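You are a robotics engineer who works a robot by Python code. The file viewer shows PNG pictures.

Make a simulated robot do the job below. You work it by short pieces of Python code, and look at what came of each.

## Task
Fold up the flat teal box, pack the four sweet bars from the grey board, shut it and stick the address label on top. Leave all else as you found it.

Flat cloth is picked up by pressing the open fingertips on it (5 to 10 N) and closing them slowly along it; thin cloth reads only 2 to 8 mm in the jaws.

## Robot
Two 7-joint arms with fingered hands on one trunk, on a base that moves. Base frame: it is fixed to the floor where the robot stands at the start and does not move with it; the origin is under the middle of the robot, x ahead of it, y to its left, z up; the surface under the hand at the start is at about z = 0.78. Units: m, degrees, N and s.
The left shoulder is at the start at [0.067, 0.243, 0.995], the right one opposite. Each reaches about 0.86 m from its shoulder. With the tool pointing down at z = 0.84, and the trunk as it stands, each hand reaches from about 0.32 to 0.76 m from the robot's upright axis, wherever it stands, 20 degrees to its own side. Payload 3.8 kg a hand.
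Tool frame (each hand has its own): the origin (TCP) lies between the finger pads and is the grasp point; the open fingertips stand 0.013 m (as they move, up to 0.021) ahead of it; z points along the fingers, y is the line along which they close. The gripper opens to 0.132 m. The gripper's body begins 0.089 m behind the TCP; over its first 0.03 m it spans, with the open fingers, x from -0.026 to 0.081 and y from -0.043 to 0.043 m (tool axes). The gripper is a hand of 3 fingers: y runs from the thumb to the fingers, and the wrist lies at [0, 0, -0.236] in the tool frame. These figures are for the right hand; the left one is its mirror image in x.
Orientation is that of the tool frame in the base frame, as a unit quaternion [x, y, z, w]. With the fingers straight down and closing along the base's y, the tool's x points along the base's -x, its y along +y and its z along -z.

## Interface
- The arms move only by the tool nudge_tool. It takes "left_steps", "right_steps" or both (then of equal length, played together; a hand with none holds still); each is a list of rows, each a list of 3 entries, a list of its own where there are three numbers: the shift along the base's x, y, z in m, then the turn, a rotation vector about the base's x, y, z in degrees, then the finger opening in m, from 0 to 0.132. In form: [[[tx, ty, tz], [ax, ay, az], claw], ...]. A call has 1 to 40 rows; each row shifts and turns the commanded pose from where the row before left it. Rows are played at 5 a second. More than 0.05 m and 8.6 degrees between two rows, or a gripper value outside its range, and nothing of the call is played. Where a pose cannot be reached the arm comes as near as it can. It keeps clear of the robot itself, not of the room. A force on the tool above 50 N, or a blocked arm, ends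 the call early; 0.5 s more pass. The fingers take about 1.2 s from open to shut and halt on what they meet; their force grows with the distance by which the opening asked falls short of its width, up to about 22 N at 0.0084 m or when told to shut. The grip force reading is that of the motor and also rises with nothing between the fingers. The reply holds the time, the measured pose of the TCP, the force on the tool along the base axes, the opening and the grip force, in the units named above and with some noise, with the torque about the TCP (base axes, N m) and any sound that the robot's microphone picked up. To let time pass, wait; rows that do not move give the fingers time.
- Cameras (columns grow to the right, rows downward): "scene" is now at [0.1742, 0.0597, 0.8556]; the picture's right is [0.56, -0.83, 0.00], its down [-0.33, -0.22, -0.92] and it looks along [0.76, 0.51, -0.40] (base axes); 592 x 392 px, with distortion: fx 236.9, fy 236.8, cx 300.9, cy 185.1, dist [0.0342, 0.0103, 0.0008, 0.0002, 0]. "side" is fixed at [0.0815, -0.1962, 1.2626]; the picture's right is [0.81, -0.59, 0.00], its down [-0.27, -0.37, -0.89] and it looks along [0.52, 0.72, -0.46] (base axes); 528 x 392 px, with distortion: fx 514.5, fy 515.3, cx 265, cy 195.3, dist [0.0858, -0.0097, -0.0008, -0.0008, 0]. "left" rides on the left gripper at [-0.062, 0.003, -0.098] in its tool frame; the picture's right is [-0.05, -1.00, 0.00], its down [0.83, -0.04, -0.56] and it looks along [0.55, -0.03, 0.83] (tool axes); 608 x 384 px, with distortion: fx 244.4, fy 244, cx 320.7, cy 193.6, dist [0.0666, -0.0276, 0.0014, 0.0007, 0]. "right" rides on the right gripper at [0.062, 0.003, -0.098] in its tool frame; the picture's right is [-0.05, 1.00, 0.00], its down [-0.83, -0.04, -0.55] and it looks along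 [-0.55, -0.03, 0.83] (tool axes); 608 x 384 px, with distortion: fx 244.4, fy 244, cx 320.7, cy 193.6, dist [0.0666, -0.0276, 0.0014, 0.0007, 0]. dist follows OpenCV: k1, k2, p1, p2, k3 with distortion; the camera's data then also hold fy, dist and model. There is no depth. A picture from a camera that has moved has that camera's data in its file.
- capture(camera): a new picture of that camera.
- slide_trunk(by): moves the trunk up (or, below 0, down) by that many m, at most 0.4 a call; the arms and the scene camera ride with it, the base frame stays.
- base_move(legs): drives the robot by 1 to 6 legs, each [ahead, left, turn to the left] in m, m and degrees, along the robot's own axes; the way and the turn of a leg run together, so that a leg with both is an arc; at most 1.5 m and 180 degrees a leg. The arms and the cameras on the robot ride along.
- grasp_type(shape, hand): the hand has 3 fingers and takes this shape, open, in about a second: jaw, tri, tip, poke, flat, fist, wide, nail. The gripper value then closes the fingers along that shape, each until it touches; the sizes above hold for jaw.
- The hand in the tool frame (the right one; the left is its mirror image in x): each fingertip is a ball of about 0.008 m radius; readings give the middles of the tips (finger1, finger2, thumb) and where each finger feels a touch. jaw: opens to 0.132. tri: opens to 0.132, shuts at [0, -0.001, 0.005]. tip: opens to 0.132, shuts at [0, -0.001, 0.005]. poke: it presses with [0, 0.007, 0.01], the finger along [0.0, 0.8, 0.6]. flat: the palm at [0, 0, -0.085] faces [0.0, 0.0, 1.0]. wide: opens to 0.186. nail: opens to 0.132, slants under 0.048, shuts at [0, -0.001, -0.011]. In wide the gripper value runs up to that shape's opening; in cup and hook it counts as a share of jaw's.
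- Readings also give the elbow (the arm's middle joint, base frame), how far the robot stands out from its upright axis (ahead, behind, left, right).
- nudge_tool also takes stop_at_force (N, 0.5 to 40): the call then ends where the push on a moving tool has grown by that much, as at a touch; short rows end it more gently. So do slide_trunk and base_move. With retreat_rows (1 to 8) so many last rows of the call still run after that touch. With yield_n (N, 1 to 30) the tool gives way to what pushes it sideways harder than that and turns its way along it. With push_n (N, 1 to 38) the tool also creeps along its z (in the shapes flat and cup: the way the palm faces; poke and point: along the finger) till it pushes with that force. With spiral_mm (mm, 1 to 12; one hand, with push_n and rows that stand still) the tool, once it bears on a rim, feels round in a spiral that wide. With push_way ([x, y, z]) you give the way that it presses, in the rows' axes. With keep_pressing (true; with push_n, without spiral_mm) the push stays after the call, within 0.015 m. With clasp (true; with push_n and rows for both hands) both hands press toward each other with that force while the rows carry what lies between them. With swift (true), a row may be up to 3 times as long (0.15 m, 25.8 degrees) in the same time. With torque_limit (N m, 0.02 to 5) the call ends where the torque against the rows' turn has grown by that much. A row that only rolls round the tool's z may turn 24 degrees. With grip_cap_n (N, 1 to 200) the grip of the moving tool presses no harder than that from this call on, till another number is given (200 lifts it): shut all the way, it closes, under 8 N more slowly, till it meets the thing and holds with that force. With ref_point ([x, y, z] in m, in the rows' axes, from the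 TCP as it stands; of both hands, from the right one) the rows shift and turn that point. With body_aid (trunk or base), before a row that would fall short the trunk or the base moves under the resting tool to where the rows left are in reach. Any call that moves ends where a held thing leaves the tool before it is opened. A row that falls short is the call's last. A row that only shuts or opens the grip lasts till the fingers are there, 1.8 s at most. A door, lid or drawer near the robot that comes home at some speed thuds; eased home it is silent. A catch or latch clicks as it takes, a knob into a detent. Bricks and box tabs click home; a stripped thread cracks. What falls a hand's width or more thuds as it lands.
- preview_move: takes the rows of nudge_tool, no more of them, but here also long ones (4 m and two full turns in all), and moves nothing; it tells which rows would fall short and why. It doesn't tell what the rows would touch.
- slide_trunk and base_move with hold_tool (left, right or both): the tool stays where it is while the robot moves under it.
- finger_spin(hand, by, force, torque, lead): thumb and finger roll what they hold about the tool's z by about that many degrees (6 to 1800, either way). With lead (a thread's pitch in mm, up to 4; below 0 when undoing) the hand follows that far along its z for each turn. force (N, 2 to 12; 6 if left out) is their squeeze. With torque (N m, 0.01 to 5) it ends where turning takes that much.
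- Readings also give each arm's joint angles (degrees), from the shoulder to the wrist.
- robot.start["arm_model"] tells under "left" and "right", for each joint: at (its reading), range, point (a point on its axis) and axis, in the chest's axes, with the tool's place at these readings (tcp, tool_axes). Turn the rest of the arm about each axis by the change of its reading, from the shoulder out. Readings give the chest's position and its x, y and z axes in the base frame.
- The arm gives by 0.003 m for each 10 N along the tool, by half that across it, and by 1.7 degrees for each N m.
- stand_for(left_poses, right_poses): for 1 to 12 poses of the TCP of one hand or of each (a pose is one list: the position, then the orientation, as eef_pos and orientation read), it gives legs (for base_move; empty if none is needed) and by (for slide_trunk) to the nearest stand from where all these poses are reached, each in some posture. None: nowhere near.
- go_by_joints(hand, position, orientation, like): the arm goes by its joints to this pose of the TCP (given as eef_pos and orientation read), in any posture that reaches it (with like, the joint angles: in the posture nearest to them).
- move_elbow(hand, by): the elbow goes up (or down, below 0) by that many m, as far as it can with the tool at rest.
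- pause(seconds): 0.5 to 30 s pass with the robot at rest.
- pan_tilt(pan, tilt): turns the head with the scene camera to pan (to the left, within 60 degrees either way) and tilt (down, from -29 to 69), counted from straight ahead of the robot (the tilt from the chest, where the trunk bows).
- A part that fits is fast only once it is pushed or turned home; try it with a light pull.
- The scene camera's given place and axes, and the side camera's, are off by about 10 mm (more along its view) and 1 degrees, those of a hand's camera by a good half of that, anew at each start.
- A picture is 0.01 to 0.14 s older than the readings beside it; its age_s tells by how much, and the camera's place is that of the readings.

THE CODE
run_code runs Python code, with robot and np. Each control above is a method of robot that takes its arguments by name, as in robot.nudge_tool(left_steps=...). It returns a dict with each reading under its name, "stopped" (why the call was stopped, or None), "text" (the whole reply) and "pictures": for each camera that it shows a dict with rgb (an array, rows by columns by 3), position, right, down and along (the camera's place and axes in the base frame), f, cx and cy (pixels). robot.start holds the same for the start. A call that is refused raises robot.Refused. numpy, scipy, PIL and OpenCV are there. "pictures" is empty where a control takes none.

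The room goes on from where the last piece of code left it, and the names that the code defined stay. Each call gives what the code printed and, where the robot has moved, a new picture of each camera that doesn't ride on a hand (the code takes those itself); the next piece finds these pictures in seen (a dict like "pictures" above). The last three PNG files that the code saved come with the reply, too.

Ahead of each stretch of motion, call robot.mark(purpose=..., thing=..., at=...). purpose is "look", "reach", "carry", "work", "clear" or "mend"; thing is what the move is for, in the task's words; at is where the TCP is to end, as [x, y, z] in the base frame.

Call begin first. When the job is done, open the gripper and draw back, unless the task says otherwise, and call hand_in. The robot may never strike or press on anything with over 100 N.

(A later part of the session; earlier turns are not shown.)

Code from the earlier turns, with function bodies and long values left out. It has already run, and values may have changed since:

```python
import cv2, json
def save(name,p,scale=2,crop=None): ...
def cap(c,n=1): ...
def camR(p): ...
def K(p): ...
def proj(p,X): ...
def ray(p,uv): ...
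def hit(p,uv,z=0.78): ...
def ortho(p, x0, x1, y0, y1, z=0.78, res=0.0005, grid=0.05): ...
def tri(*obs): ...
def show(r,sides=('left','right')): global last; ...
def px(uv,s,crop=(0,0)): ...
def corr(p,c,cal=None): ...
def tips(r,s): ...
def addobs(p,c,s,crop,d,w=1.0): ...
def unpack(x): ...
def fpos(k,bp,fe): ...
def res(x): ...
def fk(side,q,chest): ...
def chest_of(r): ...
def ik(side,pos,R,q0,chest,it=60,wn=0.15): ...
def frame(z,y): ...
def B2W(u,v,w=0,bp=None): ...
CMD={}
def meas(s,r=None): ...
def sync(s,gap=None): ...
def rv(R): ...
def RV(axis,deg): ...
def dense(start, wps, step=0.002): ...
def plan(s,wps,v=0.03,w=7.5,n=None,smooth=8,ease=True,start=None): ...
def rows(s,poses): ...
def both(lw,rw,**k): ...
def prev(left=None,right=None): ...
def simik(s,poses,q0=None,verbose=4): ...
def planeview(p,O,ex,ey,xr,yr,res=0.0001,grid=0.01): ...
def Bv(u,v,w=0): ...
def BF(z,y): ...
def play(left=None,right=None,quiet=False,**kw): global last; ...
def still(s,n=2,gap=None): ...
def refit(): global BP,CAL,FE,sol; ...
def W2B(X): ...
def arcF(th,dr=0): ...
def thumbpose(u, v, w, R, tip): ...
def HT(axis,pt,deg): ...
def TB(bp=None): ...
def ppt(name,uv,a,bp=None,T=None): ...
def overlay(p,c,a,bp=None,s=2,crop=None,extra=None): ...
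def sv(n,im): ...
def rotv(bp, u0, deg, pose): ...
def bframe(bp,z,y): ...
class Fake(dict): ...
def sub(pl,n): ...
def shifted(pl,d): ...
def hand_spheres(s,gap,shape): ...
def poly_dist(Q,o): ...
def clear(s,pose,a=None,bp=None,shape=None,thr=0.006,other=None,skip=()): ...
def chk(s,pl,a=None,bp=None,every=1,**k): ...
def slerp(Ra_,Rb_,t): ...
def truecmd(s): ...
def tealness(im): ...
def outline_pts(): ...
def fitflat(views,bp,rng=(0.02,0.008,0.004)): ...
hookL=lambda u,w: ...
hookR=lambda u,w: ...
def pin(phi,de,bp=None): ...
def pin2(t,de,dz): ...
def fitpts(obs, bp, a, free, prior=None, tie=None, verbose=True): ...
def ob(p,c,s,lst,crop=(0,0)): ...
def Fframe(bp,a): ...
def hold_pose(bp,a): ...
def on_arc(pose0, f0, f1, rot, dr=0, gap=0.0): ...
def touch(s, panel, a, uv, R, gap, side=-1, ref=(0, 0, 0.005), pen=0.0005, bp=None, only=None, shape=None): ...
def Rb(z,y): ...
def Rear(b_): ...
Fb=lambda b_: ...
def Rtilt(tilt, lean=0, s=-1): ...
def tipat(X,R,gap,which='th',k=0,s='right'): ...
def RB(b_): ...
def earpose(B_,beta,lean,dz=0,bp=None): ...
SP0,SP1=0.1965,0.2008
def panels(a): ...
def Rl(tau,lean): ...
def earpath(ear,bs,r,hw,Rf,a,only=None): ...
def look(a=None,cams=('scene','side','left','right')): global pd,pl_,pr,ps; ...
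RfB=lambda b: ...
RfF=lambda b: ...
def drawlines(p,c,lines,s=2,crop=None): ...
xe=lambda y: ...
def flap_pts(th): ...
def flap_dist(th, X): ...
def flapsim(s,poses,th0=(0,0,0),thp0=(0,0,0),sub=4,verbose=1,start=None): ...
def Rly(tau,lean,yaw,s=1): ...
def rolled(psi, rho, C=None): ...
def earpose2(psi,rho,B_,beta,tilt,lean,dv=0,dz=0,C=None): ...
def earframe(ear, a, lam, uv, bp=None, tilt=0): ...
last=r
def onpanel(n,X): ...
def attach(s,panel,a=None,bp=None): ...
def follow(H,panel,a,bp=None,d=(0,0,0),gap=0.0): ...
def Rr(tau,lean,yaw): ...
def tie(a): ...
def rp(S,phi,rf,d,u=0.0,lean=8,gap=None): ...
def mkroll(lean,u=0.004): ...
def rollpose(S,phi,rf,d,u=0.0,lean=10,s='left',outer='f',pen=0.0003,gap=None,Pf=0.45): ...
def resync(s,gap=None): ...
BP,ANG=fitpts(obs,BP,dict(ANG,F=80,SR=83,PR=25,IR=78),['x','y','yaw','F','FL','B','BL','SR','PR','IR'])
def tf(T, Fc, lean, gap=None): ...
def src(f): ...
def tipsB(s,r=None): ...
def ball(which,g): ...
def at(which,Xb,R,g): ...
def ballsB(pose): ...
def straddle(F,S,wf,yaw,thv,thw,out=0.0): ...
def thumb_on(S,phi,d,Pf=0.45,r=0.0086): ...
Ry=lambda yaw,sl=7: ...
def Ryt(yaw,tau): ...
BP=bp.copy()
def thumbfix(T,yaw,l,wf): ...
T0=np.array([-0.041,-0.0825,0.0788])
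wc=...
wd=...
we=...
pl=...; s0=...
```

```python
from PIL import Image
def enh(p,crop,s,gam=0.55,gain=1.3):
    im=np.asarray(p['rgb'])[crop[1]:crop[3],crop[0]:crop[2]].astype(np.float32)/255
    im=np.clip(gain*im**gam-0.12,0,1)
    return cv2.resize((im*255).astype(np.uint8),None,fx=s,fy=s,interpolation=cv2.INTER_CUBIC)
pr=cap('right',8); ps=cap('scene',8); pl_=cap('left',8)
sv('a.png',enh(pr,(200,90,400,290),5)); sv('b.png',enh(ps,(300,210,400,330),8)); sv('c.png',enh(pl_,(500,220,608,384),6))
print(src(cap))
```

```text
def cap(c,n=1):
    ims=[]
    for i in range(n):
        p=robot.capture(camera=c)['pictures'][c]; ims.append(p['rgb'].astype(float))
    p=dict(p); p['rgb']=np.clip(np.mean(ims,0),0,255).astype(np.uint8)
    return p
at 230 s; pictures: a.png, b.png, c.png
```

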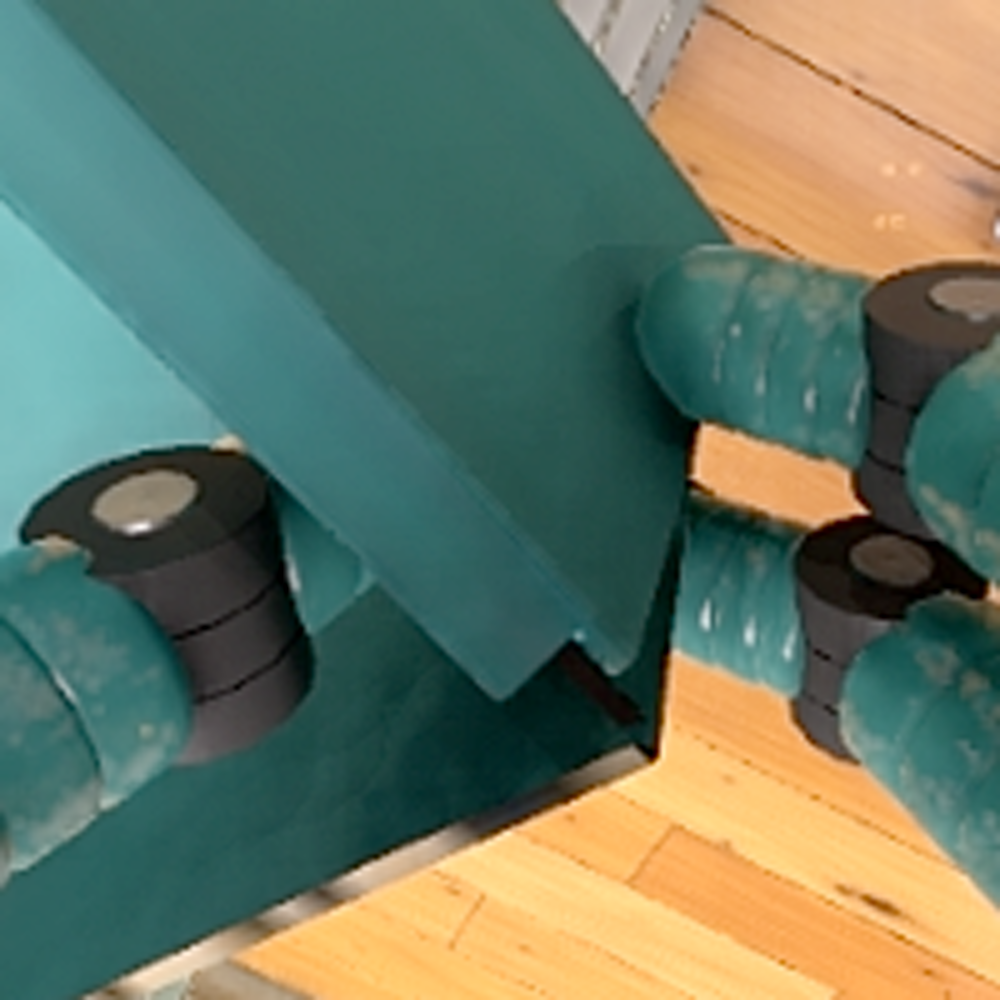

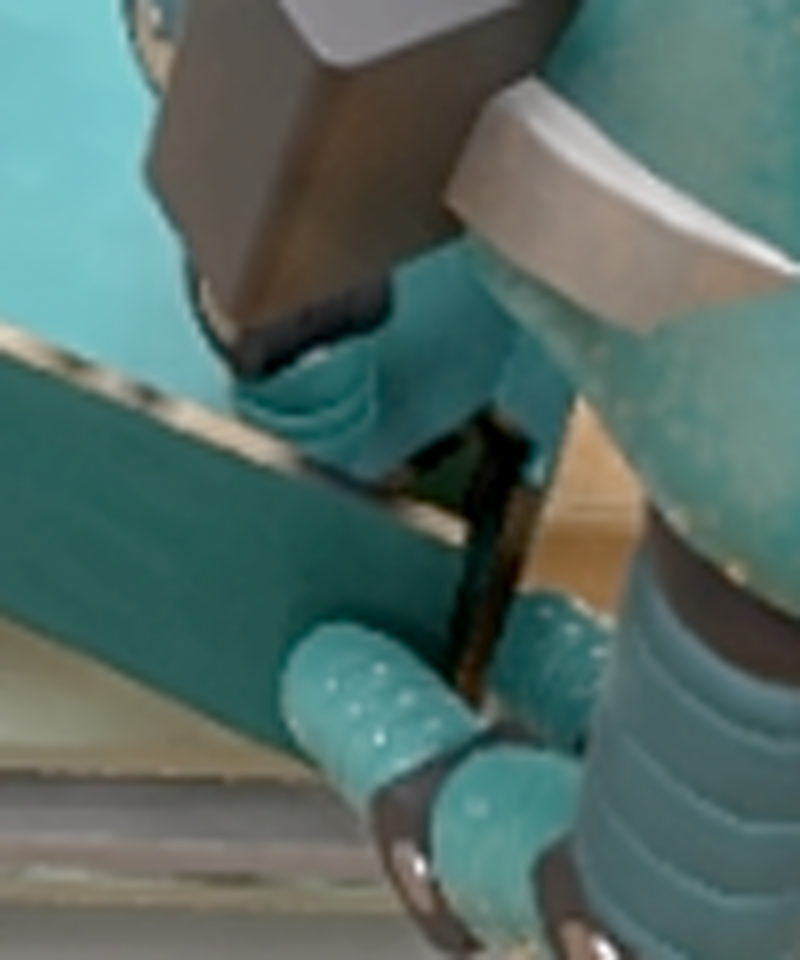

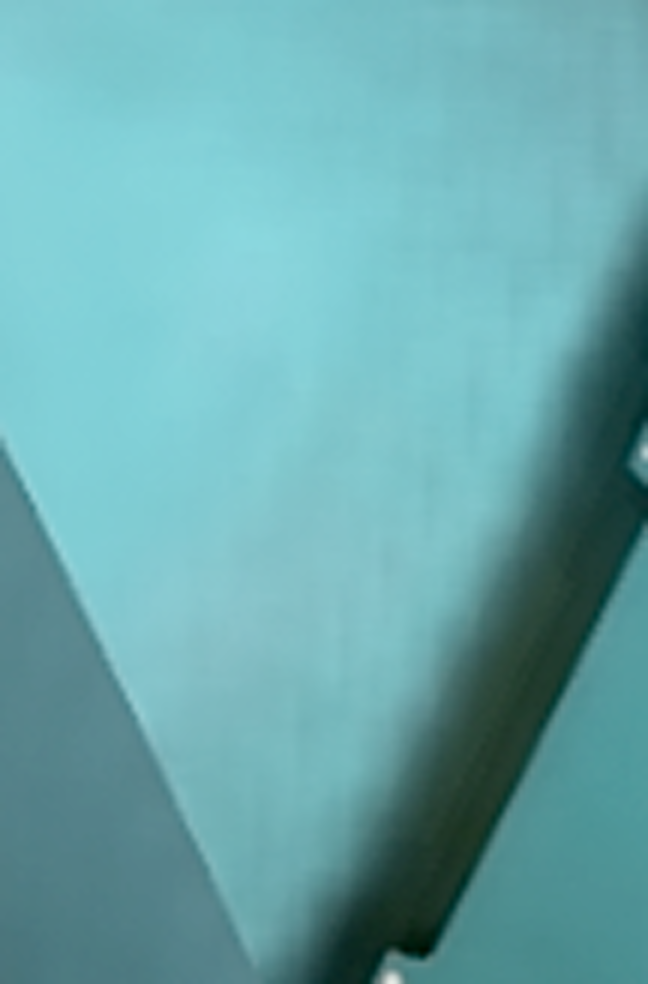

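```python
cs,cr,cl=corr(ps,'scene'),corr(pr,'right'),corr(pl_,'left')
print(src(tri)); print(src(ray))
def triB(*o):
    r_=tri(*o); X=r_[0] if isinstance(r_,tuple) else r_
    return W2B(X).round(4), (r_[1] if isinstance(r_,tuple) else None)
print('spine inner',triB((cs,(361.3-0.5,260.3-0.5)),(cr,(299.4-0.5,230-0.5))))
print('outer top',triB((cs,(367.3-0.5,270.3-0.5)),(cr,(324.4-0.5,225-0.5))))
print('F top',triB((cs,(358.2-0.5,277.5-0.5)),(cr,(329.5-0.5,241-0.5))))
def onB(c,uv,ax,val):
    o=W2B(c['position']); d=W2B(np.array(c['position'])+ray(c,uv))-o
    return (o+d*(val-o[ax])/d[ax]).round(4)
print(onB(cl,(571.2,378.7),0,-0.028),onB(cl,(607,306.2),0,0.028),onB(cl,(604.2,297),0,0.028))
print(onB(cs,(360.8,259.8),0,-0.0765),onB(cs,(347,269.5),0,-0.075),onB(cs,(366.8,269.8),0,-0.079),onB(cs,(365.5,264.5),0,-0.0765))
print(onB(cr,(298.9,229.5),0,-0.0765),onB(cr,(313.9,216.5),0,-0.0765),onB(cr,(323.9,224.5),0,-0.079))
print(W2B(cl['position']),W2B(cr['position']),W2B(cs['position']))
pd=cap('side',4); sv('a.png',enh(pr,(0,0,330,330),3)); sv('b.png',enh(pl_,(300,0,608,384),3))
```

```text
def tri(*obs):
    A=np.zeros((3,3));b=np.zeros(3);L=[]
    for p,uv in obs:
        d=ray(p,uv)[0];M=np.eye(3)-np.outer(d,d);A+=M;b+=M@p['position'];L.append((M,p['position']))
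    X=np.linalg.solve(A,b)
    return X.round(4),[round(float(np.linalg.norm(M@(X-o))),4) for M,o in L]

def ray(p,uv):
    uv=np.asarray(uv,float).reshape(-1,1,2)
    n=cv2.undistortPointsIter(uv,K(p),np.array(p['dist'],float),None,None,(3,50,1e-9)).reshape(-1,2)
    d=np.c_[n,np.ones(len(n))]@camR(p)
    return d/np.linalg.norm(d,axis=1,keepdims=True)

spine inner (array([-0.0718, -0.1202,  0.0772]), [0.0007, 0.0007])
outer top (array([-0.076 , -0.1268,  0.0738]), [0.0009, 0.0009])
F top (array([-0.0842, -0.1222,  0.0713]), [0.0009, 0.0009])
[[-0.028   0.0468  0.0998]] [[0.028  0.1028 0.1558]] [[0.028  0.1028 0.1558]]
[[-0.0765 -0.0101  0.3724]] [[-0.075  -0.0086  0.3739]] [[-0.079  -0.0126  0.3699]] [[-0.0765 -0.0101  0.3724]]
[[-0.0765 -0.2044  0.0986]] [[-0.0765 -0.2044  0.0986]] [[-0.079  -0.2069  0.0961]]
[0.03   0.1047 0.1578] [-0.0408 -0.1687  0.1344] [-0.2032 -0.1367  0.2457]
at 230 s; pictures: a.png, b.png
```

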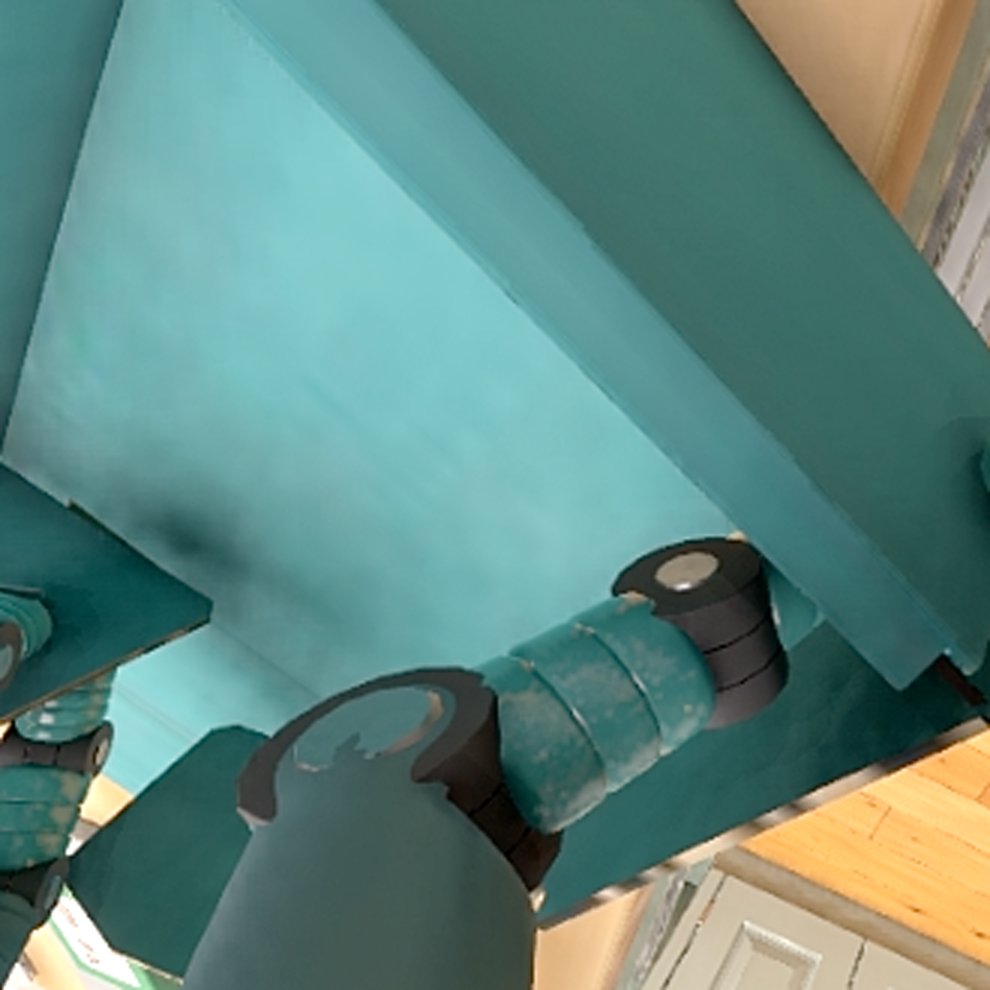

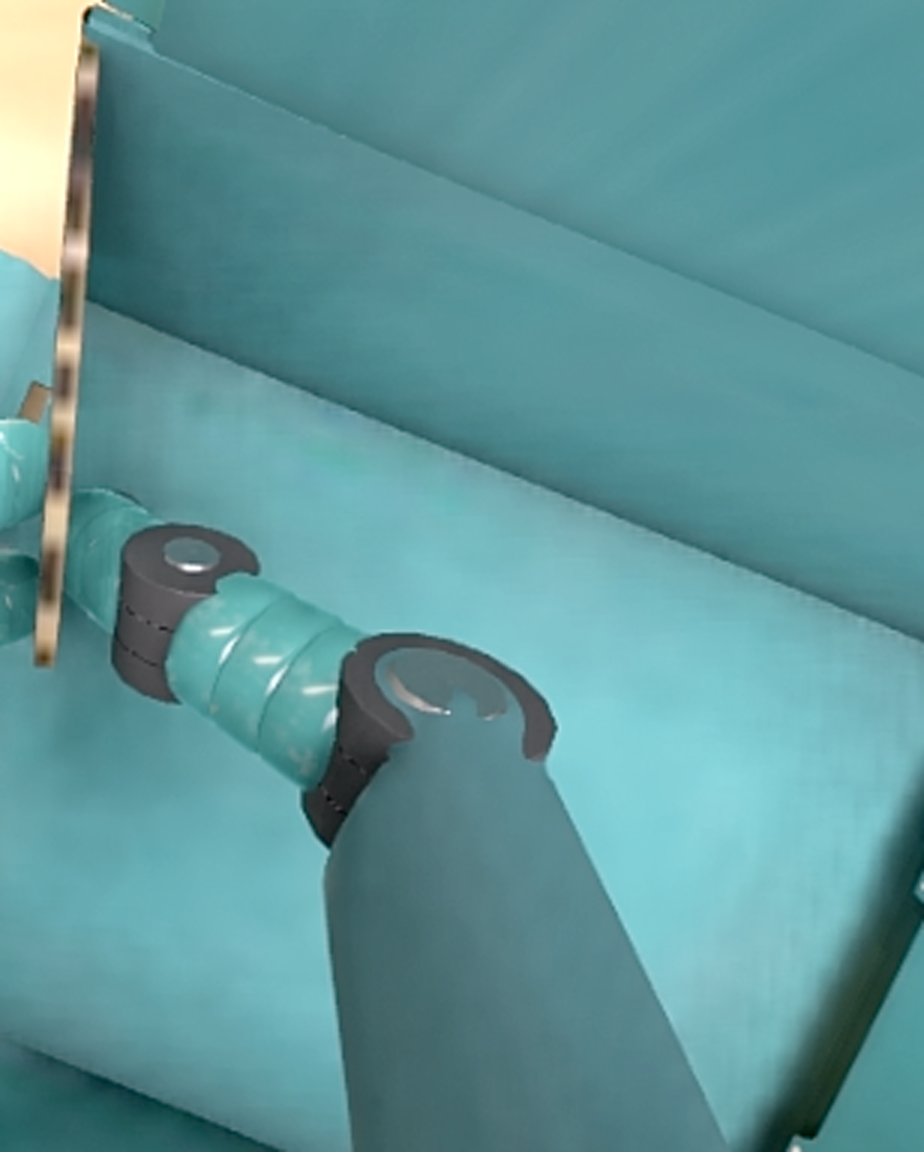

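```python
def rayB(c,uv):
    o=W2B(np.array(c['position'])); d=W2B(np.array(c['position'])+ray(c,uv)[0])-o
    return o,d
def onB(c,uv,ax,val):
    o,d=rayB(c,uv); return (o+d*(val-o[ax])/d[ax]).round(4)
for uv in ((571.2,378.7),(607,306.2),(604.2,297),(563,380)):
    print(uv,[onB(cl,uv,2,w).tolist() for w in (0,0.005,0.01)])
print(onB(cs,(360.8,259.8),0,-0.073),onB(cs,(347,269.5),0,-0.072))
print('floor edge back',[onB(cl,uv,2,0).tolist() for uv in ((330,100),(450,150),(607,213))],'slots',onB(cl,(312,128),2,0),onB(cl,(251,293),2,0))
# the flat left flap, for the true widths
pl2=planeview(cl,B2W(0,0,0),Bv(1,0,0),Bv(0,1,0),(-0.1,0.1),(0.09,0.3),res=0.0002)
sv('a.png',pl2 if isinstance(pl2,np.ndarray) else np.array(pl2))
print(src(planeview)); print(last['text'])
```

```text
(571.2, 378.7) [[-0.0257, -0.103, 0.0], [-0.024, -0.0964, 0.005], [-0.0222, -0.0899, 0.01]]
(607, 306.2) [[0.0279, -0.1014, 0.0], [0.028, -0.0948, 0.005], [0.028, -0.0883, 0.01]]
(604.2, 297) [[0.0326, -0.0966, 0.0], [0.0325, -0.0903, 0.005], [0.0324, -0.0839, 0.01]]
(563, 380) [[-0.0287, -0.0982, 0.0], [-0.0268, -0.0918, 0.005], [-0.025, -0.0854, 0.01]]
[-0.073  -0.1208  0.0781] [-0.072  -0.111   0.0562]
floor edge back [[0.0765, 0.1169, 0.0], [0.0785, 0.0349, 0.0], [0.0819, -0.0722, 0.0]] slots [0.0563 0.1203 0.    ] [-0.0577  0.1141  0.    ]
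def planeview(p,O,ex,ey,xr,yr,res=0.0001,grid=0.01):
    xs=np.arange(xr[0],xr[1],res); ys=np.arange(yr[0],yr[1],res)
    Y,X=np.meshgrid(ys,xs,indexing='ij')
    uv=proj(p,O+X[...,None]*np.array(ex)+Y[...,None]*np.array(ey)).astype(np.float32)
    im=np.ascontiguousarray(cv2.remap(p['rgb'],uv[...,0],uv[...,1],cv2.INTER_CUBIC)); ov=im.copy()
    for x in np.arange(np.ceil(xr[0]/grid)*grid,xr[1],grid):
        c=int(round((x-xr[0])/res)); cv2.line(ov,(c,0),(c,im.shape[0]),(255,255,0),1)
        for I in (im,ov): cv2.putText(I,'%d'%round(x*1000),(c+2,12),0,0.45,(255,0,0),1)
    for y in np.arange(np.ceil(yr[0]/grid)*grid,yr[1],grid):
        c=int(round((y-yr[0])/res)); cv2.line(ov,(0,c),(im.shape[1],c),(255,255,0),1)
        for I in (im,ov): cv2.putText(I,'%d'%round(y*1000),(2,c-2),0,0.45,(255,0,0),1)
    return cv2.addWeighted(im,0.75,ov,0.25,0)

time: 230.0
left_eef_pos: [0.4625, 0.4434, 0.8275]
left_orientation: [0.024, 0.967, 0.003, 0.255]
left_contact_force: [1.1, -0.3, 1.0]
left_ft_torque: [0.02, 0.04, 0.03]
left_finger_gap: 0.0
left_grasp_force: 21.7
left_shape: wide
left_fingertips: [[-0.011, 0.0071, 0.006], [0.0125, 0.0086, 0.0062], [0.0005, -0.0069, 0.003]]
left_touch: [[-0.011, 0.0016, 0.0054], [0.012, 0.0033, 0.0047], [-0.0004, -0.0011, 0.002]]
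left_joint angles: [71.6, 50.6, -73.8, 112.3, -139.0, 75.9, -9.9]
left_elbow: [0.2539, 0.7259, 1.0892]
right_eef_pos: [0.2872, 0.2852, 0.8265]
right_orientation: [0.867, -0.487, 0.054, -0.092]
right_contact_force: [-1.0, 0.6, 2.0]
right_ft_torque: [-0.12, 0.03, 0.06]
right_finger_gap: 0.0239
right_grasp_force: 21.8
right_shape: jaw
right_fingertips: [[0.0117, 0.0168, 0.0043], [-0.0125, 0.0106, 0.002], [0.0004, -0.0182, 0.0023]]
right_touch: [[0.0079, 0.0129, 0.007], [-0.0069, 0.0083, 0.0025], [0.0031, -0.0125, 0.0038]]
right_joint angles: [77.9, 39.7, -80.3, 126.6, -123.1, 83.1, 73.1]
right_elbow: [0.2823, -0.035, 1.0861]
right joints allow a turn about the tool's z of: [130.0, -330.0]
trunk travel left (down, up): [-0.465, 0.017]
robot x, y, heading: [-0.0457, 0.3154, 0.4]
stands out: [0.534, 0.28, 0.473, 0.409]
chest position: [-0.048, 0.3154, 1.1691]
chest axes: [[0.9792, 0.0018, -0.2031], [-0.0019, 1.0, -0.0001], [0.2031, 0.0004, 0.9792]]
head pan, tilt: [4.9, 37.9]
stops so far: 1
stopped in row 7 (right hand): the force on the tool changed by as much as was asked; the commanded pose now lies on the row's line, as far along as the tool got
at 230 s; pictures: a.png
```

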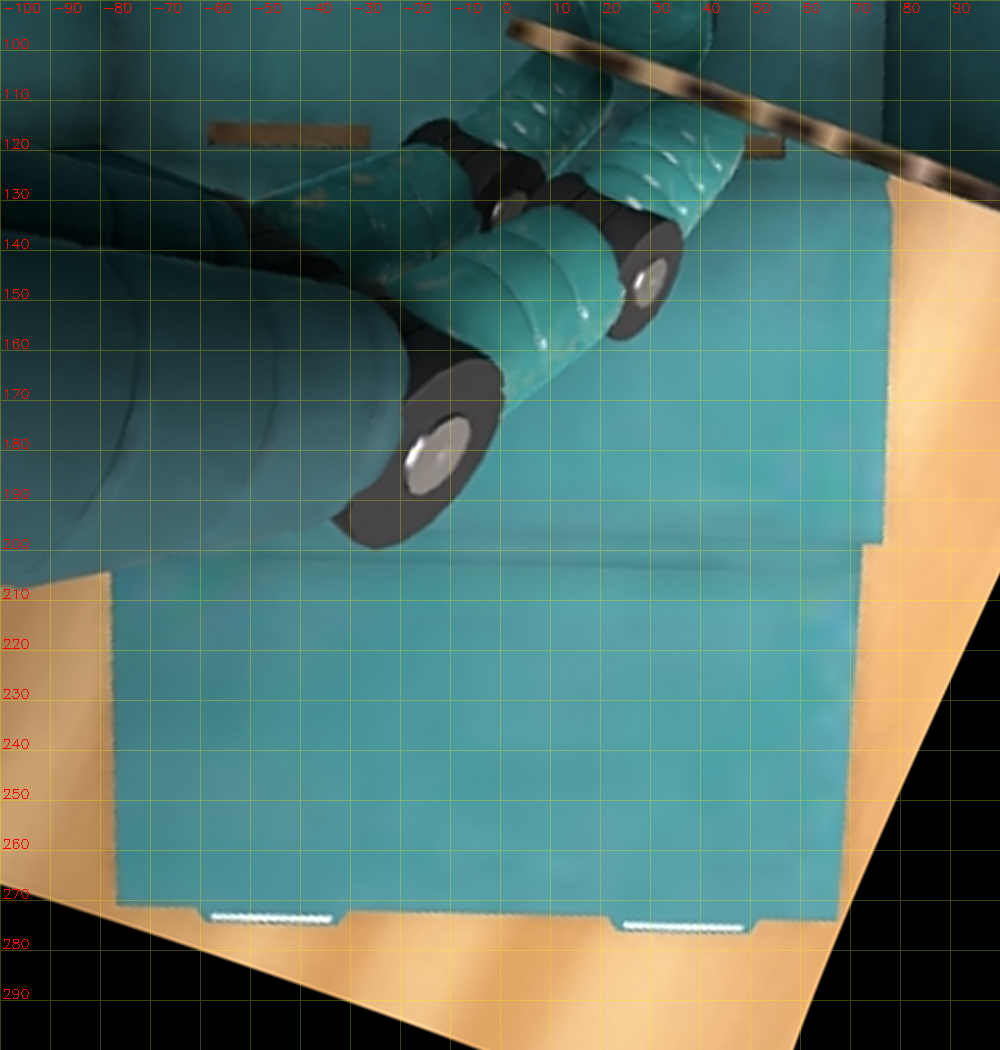

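```python
sv('a.png',overlay(ps,'scene',ANG,s=4,crop=(100,120,400,330)))
sv('b.png',overlay(pd,'side',ANG,s=5,crop=(130,280,310,360)))
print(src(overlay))
```

```text
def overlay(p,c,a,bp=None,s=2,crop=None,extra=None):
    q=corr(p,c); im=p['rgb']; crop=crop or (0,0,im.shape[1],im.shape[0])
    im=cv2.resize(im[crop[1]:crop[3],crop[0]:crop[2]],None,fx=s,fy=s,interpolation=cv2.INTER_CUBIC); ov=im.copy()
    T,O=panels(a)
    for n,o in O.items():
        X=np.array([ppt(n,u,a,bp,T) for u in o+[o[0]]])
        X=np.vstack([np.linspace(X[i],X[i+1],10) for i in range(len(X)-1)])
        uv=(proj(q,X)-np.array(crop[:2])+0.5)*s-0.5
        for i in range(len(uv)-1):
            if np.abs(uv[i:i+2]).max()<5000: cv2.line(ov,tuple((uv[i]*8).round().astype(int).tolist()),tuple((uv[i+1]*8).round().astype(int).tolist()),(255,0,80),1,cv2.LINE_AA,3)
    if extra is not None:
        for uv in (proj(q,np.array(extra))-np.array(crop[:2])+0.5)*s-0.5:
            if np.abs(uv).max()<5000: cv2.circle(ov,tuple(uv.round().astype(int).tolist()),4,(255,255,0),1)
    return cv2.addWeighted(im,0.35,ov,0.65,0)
at 230 s; pictures: a.png, b.png
```

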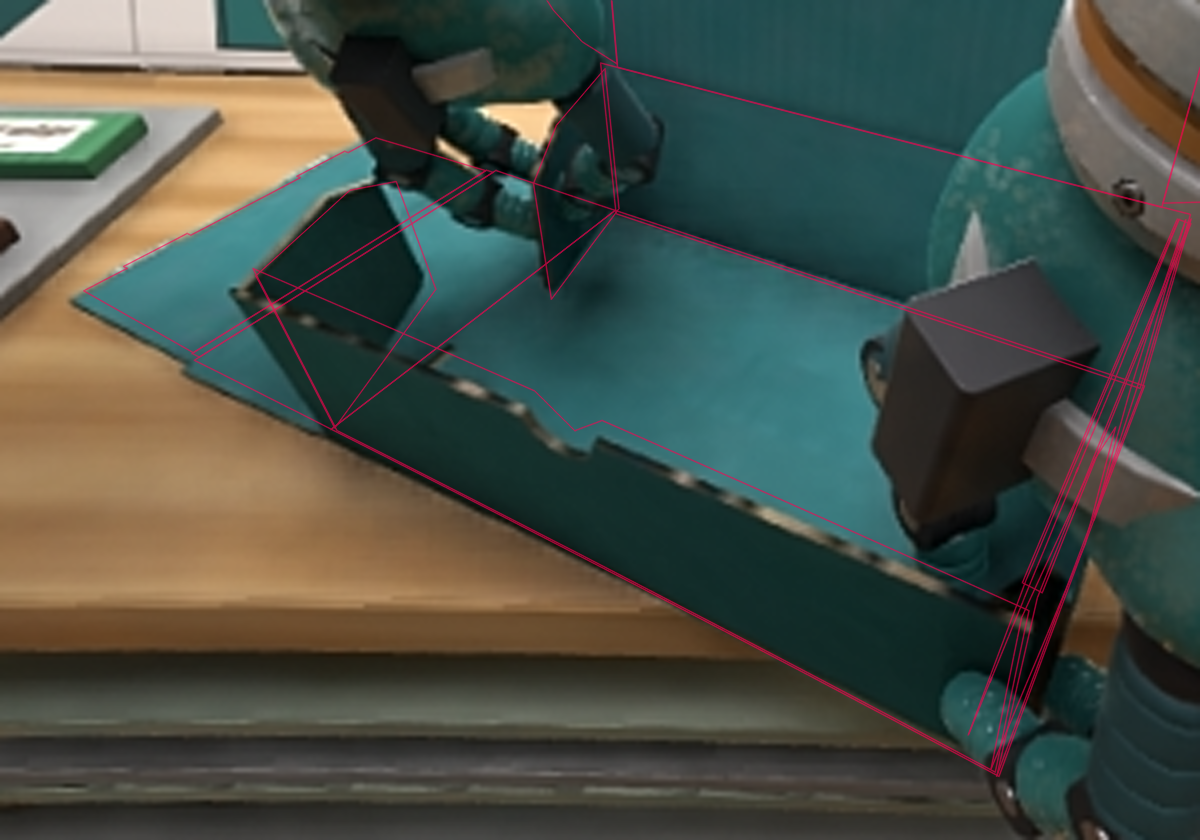

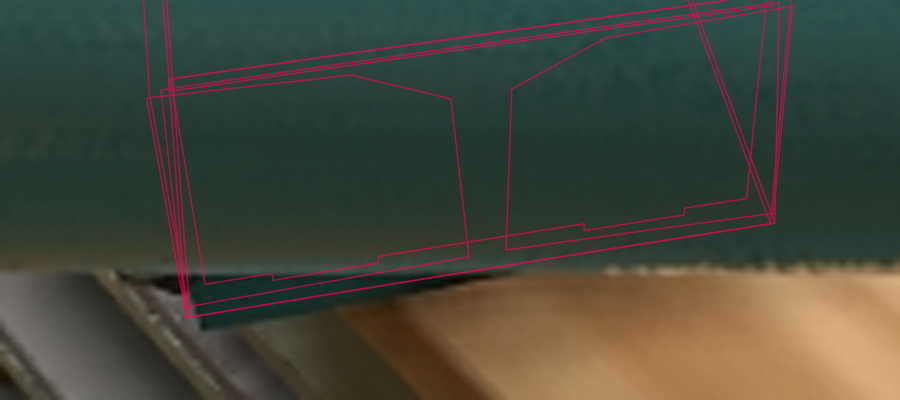

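```python
SP1=0.2022; LP=SP1-SP0; LI=0.2738-SP1
_p2=panels
def panels(a):
    T,O=_p2(a)
    for S,s in (('L',1),('R',-1)):
        O['P'+S]=[(-.0755,s*SP0),(.0755,s*SP0),(.0755,s*SP1),(-.0755,s*SP1)]
        O['I'+S]=[(u,s*v) for u,v in [(-.0755,SP1),(.0755,SP1),(.072,.2738),(.056,.2738),(.055,.2766),(.029,.2766),(.028,.2738),(-.028,.2738),(-.029,.2766),(-.055,.2766),(-.056,.2738),(-.072,.2738)]]
    return T,O
c4=(100,120)
obs=ob(ps,'scene',4,[('IL',(-0.072,0.2738),(73,299)),('SL',(-0.079,0.1965),(183,372)),('bot',(-0.079,0.1222),(323,433)),('F',(-0.1527,0.121),(233,291)),('F',(-0.1527,-0.121),(1031,627)),('F',(-0.1527,-0.011),(598,441)),('B',(0.1535,0.121),(600,67))],crop=c4)
obs+=ob(pd,'side',5,[('bot',(-0.079,-0.1222),(201,329))],crop=(130,280))
obs+=ob(pl_,'left',2,[('SL',(0.079,0.1965),(412,86)),('bot',(0.079,0.1222),(638,184))])
obs+=ob(pl_,'left',3,[('IR',(-0.028,-0.2738),(813,1136)),('IR',(0.028,-0.2738),(921,920))],crop=(300,0))
obs+=ob(pr,'right',5,[('SR',(-0.079,-0.1965),(622,675)),('F',(-0.1527,-0.121),(645,752)),('PR',(-0.0755,-SP1),(505,692))],crop=(200,90))
obs+=ob(ps,'scene',8,[('SR',(-0.079,-0.1965),(530,482)),('PR',(-0.0755,-SP1),(492,404))],crop=(300,210))
bp,aa=fitpts(obs,BP,{**ANG,'PR':65,'IR':90},['x','y','yaw','F','B','SR','PR','IR'])
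sv('a.png',overlay(ps,'scene',aa,bp,s=4,crop=(100,120,400,330))); sv('c.png',np.vstack([overlay(pl_,'left',aa,bp,s=2),overlay(pr,'right',aa,bp,s=2)]))
BP0=BP.copy(); BP=bp; print(tipsB('right'))
```

```text
bp [ 0.3974  0.3616  0.782  -0.3917] yaw -22.44 {'F': 83.2, 'B': 83.7, 'Lid': -0.5, 'FR': 88.0, 'FL': 70.9, 'BR': 88.0, 'BL': 107.0, 'SR': 87.9, 'SL': 0.2, 'PR': 66.9, 'IR': 89.9}
 resid [0.9 1.6 1.2 2.1 1.8 2.1 1.8 2.3 1.5 2.4 6.2 5.3 1.3 1.2 3.5 2.4 1. ]
[[-0.0724 -0.1322  0.0368]
 [-0.0886 -0.1134  0.0402]
 [-0.0616 -0.0982  0.0461]]
at 230 s; pictures: a.png, c.png
```

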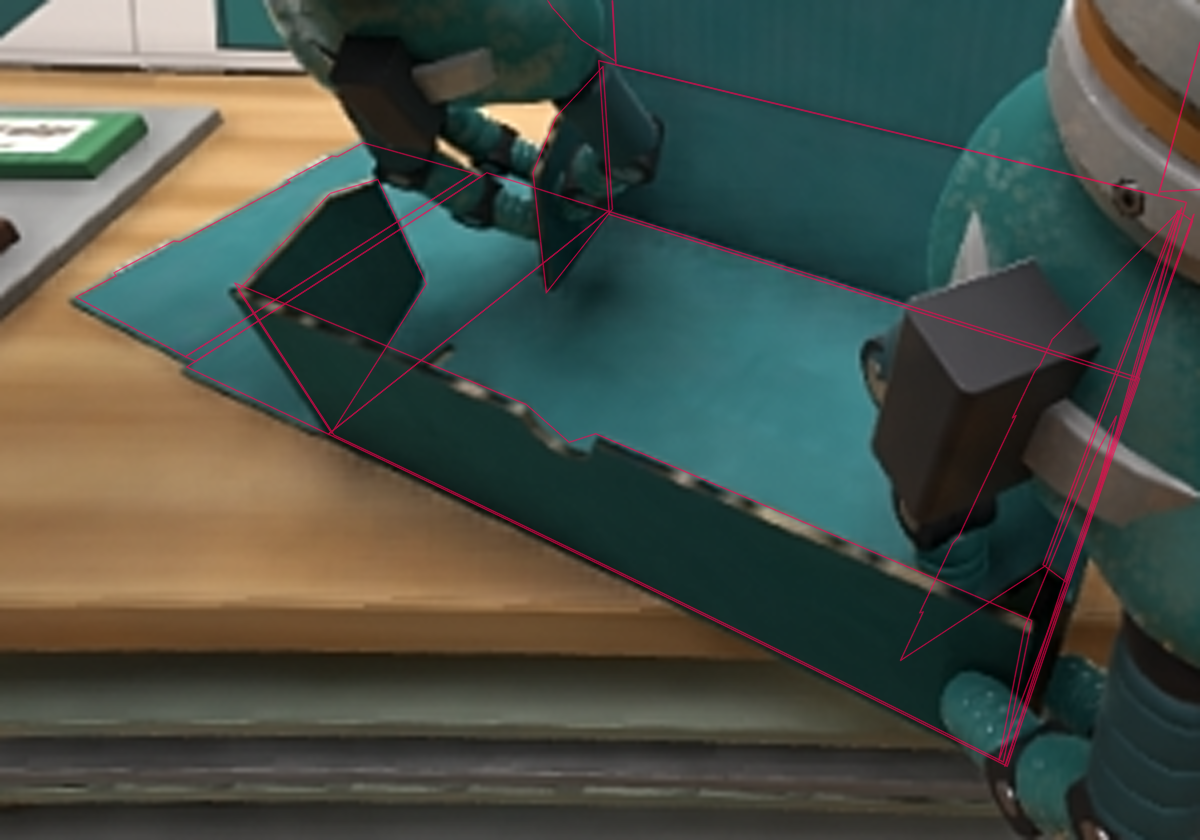

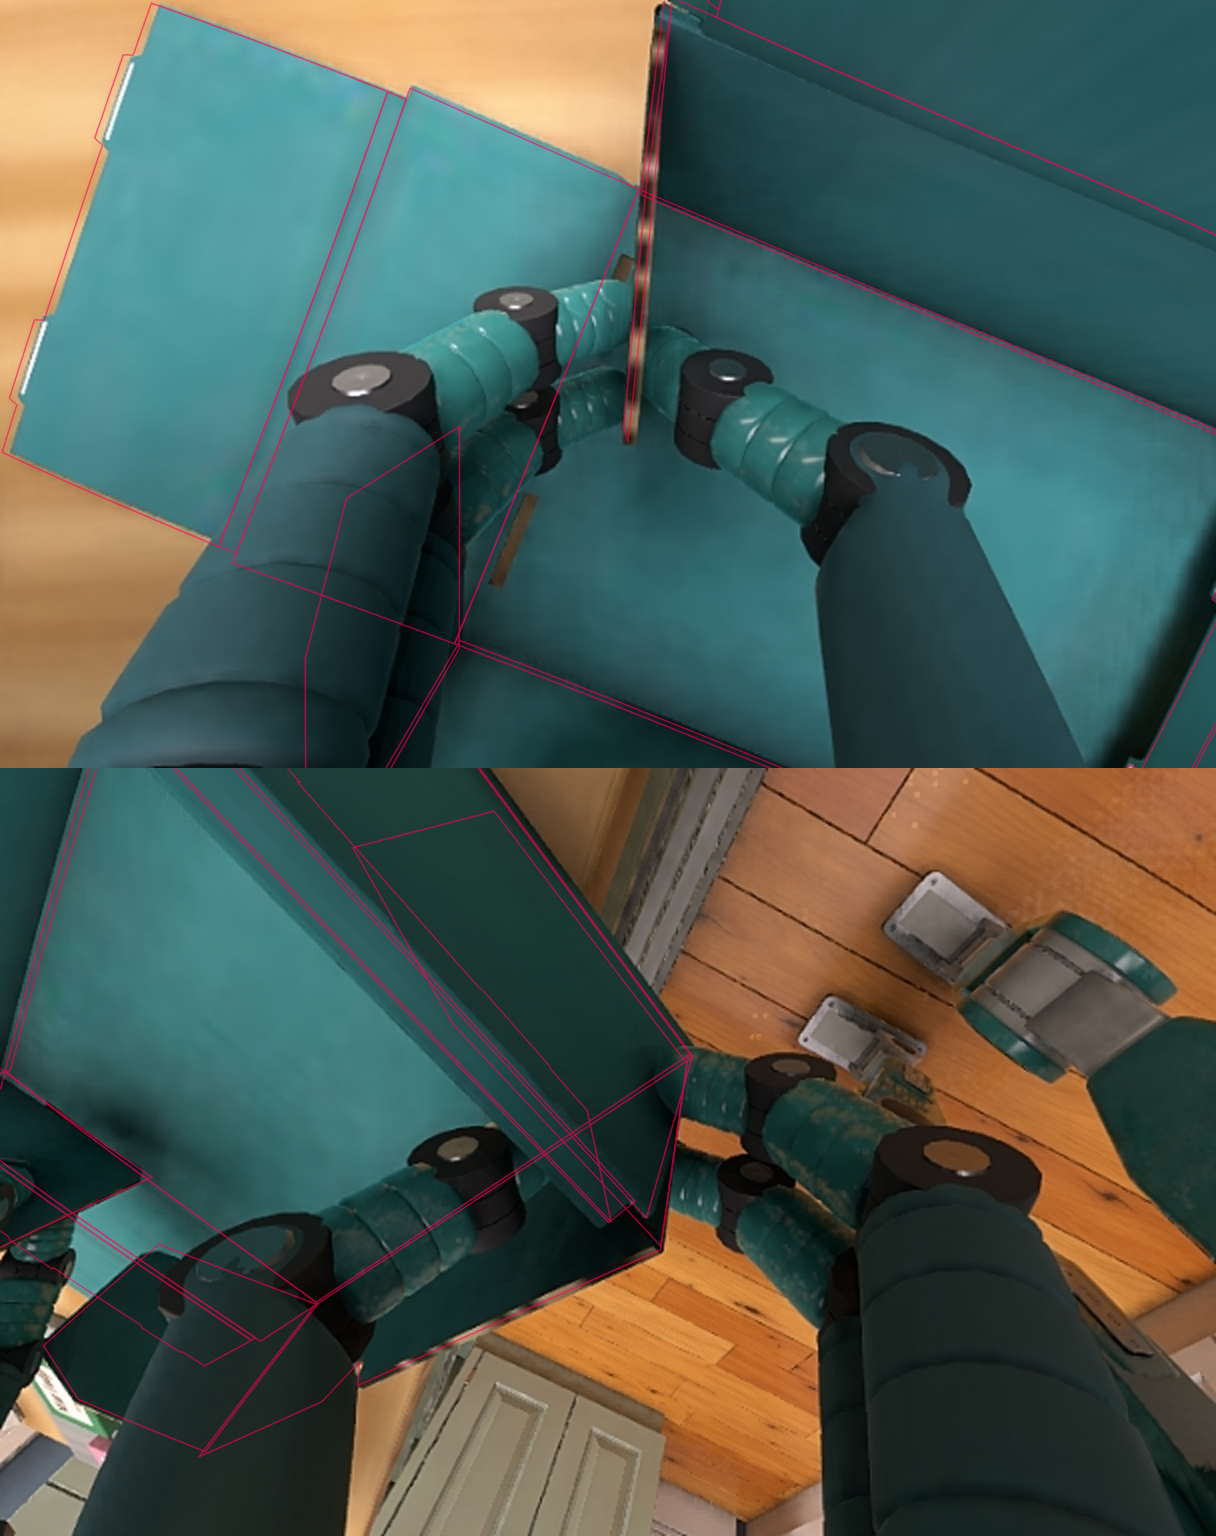

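```python
ANG.update(aa)
resync('right',0.024); print(ballsB(CMD['right']))
def straddle2(uA,vB,wf,yaw,thv,thw):
    a=np.radians(yaw-90); du,dv=0.0234*np.sin(a),0.0234*np.cos(a)
    M=np.array([uA+du/2,vB+dv/2,wf]); e=np.array([np.cos(a),np.sin(a),0])
    T=M+e*(thv-M[1])/e[1]; T[2]=thw
    y=Bv(*(M-T)); x=Bv(du,-dv,0); x/=np.linalg.norm(x); g=np.linalg.norm(y)-0.0166; y/=np.linalg.norm(y)
    return at('fm',M,np.array([x,y,np.cross(x,y)]).T,max(g,0))
print(thumb_on(89,128,0.034),thumb_on(89,140,0.034))
wf_=[straddle2(-0.091,-0.132,0.042,142,-0.088,0.052),straddle2(-0.091,-0.1315,0.053,137,-0.086,0.063),straddle2(-0.0845,-0.130,0.054,136,-0.085,0.063)]
for p in wf_: print(ballsB(p).round(4).tolist(),round(p[2],3))
pl=[]; s0=CMD['right']
for p,n in zip(wf_,(2,2,3)):
    pl+=plan('right',[p],start=s0,n=n,smooth=0,ease=False,v=0.03,w=8); s0=p
l0=CMD['left']; lend=(l0[0]+Bv(-0.0022,0,-0.0032),RV(Bv(0,1,0),-3.5)@l0[1],0.0)
lp=still('left',3)+plan('left',[lend],n=3,ease=False,smooth=0)
robot.mark(purpose='mend',thing='teal box, front and back wall',at=[float(x) for x in pl[-1][0]])
r=play(left=lp,right=pl+[pl[-1]]*3)
print(tipsB('right'))
ANG.update(F=89,B=89,SR=89,PR=55,IR=73)
look(ANG,cams=())
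sv('a.png',overlay(ps,'scene',ANG,s=4,crop=(100,120,400,330)))
```

```text
[[-0.0754 -0.1343  0.0343]
 [-0.0943 -0.1205  0.0342]
 [-0.0615 -0.0954  0.0433]]
(np.float64(-0.0864088644369732), np.float64(0.06283297856784142)) (np.float64(-0.08966740314340121), np.float64(0.05594665357974356))
[[-0.0726, -0.132, 0.042], [-0.091, -0.1176, 0.042], [-0.0531, -0.0881, 0.0525]] 0.031
[[-0.0739, -0.1315, 0.053], [-0.091, -0.1155, 0.053], [-0.0475, -0.0861, 0.0635]] 0.036
[[-0.0677, -0.13, 0.054], [-0.0845, -0.1137, 0.054], [-0.0405, -0.0851, 0.0635]] 0.035
t 232.5 stopped None
left pos [0.463, 0.4454, 0.8252] q [0.019, 0.959, -0.008, 0.283] F [1.2, 0.8, 0.8] gap 0.0 grip 22.3 wide J [69.5, 51.4, -74.1, 114.4, -144.4, 74.7, -7.1]
right pos [0.3044, 0.2886, 0.844] q [0.835, -0.544, 0.047, -0.074] F [-2.1, 0.0, -0.3] gap 0.0361 grip 1.2 jaw J [79.5, 39.0, -76.6, 123.0, -117.4, 85.6, 76.8]
  >> left_mean force: [2.13, 1.92, 1.16]
  >> left_touch: [[-0.0119, 0.0031, 0.0051], [0.0107, 0.0025, 0.0039], [0.0002, -0.0013, 0.0033]]
  >> right_mean force: [-2.18, -1.12, -0.1]
  >> right_touch: [[0.0072, 0.0247, 0.0063], [-0.0068, 0.0175, 0.0052], [0.0035, -0.0202, 0.0068]]
  >> left joints allow a turn about the tool's z of: [230.0, -210.0]
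  >> right joints allow a turn about the tool's z of: [110.0, -320.0]
  >> stops so far: 1
[[-0.0677 -0.1299  0.0522]
 [-0.0808 -0.1104  0.0528]
 [-0.0396 -0.0845  0.0629]]
at 233 s; pictures: scene, side, c.png, a.png
```

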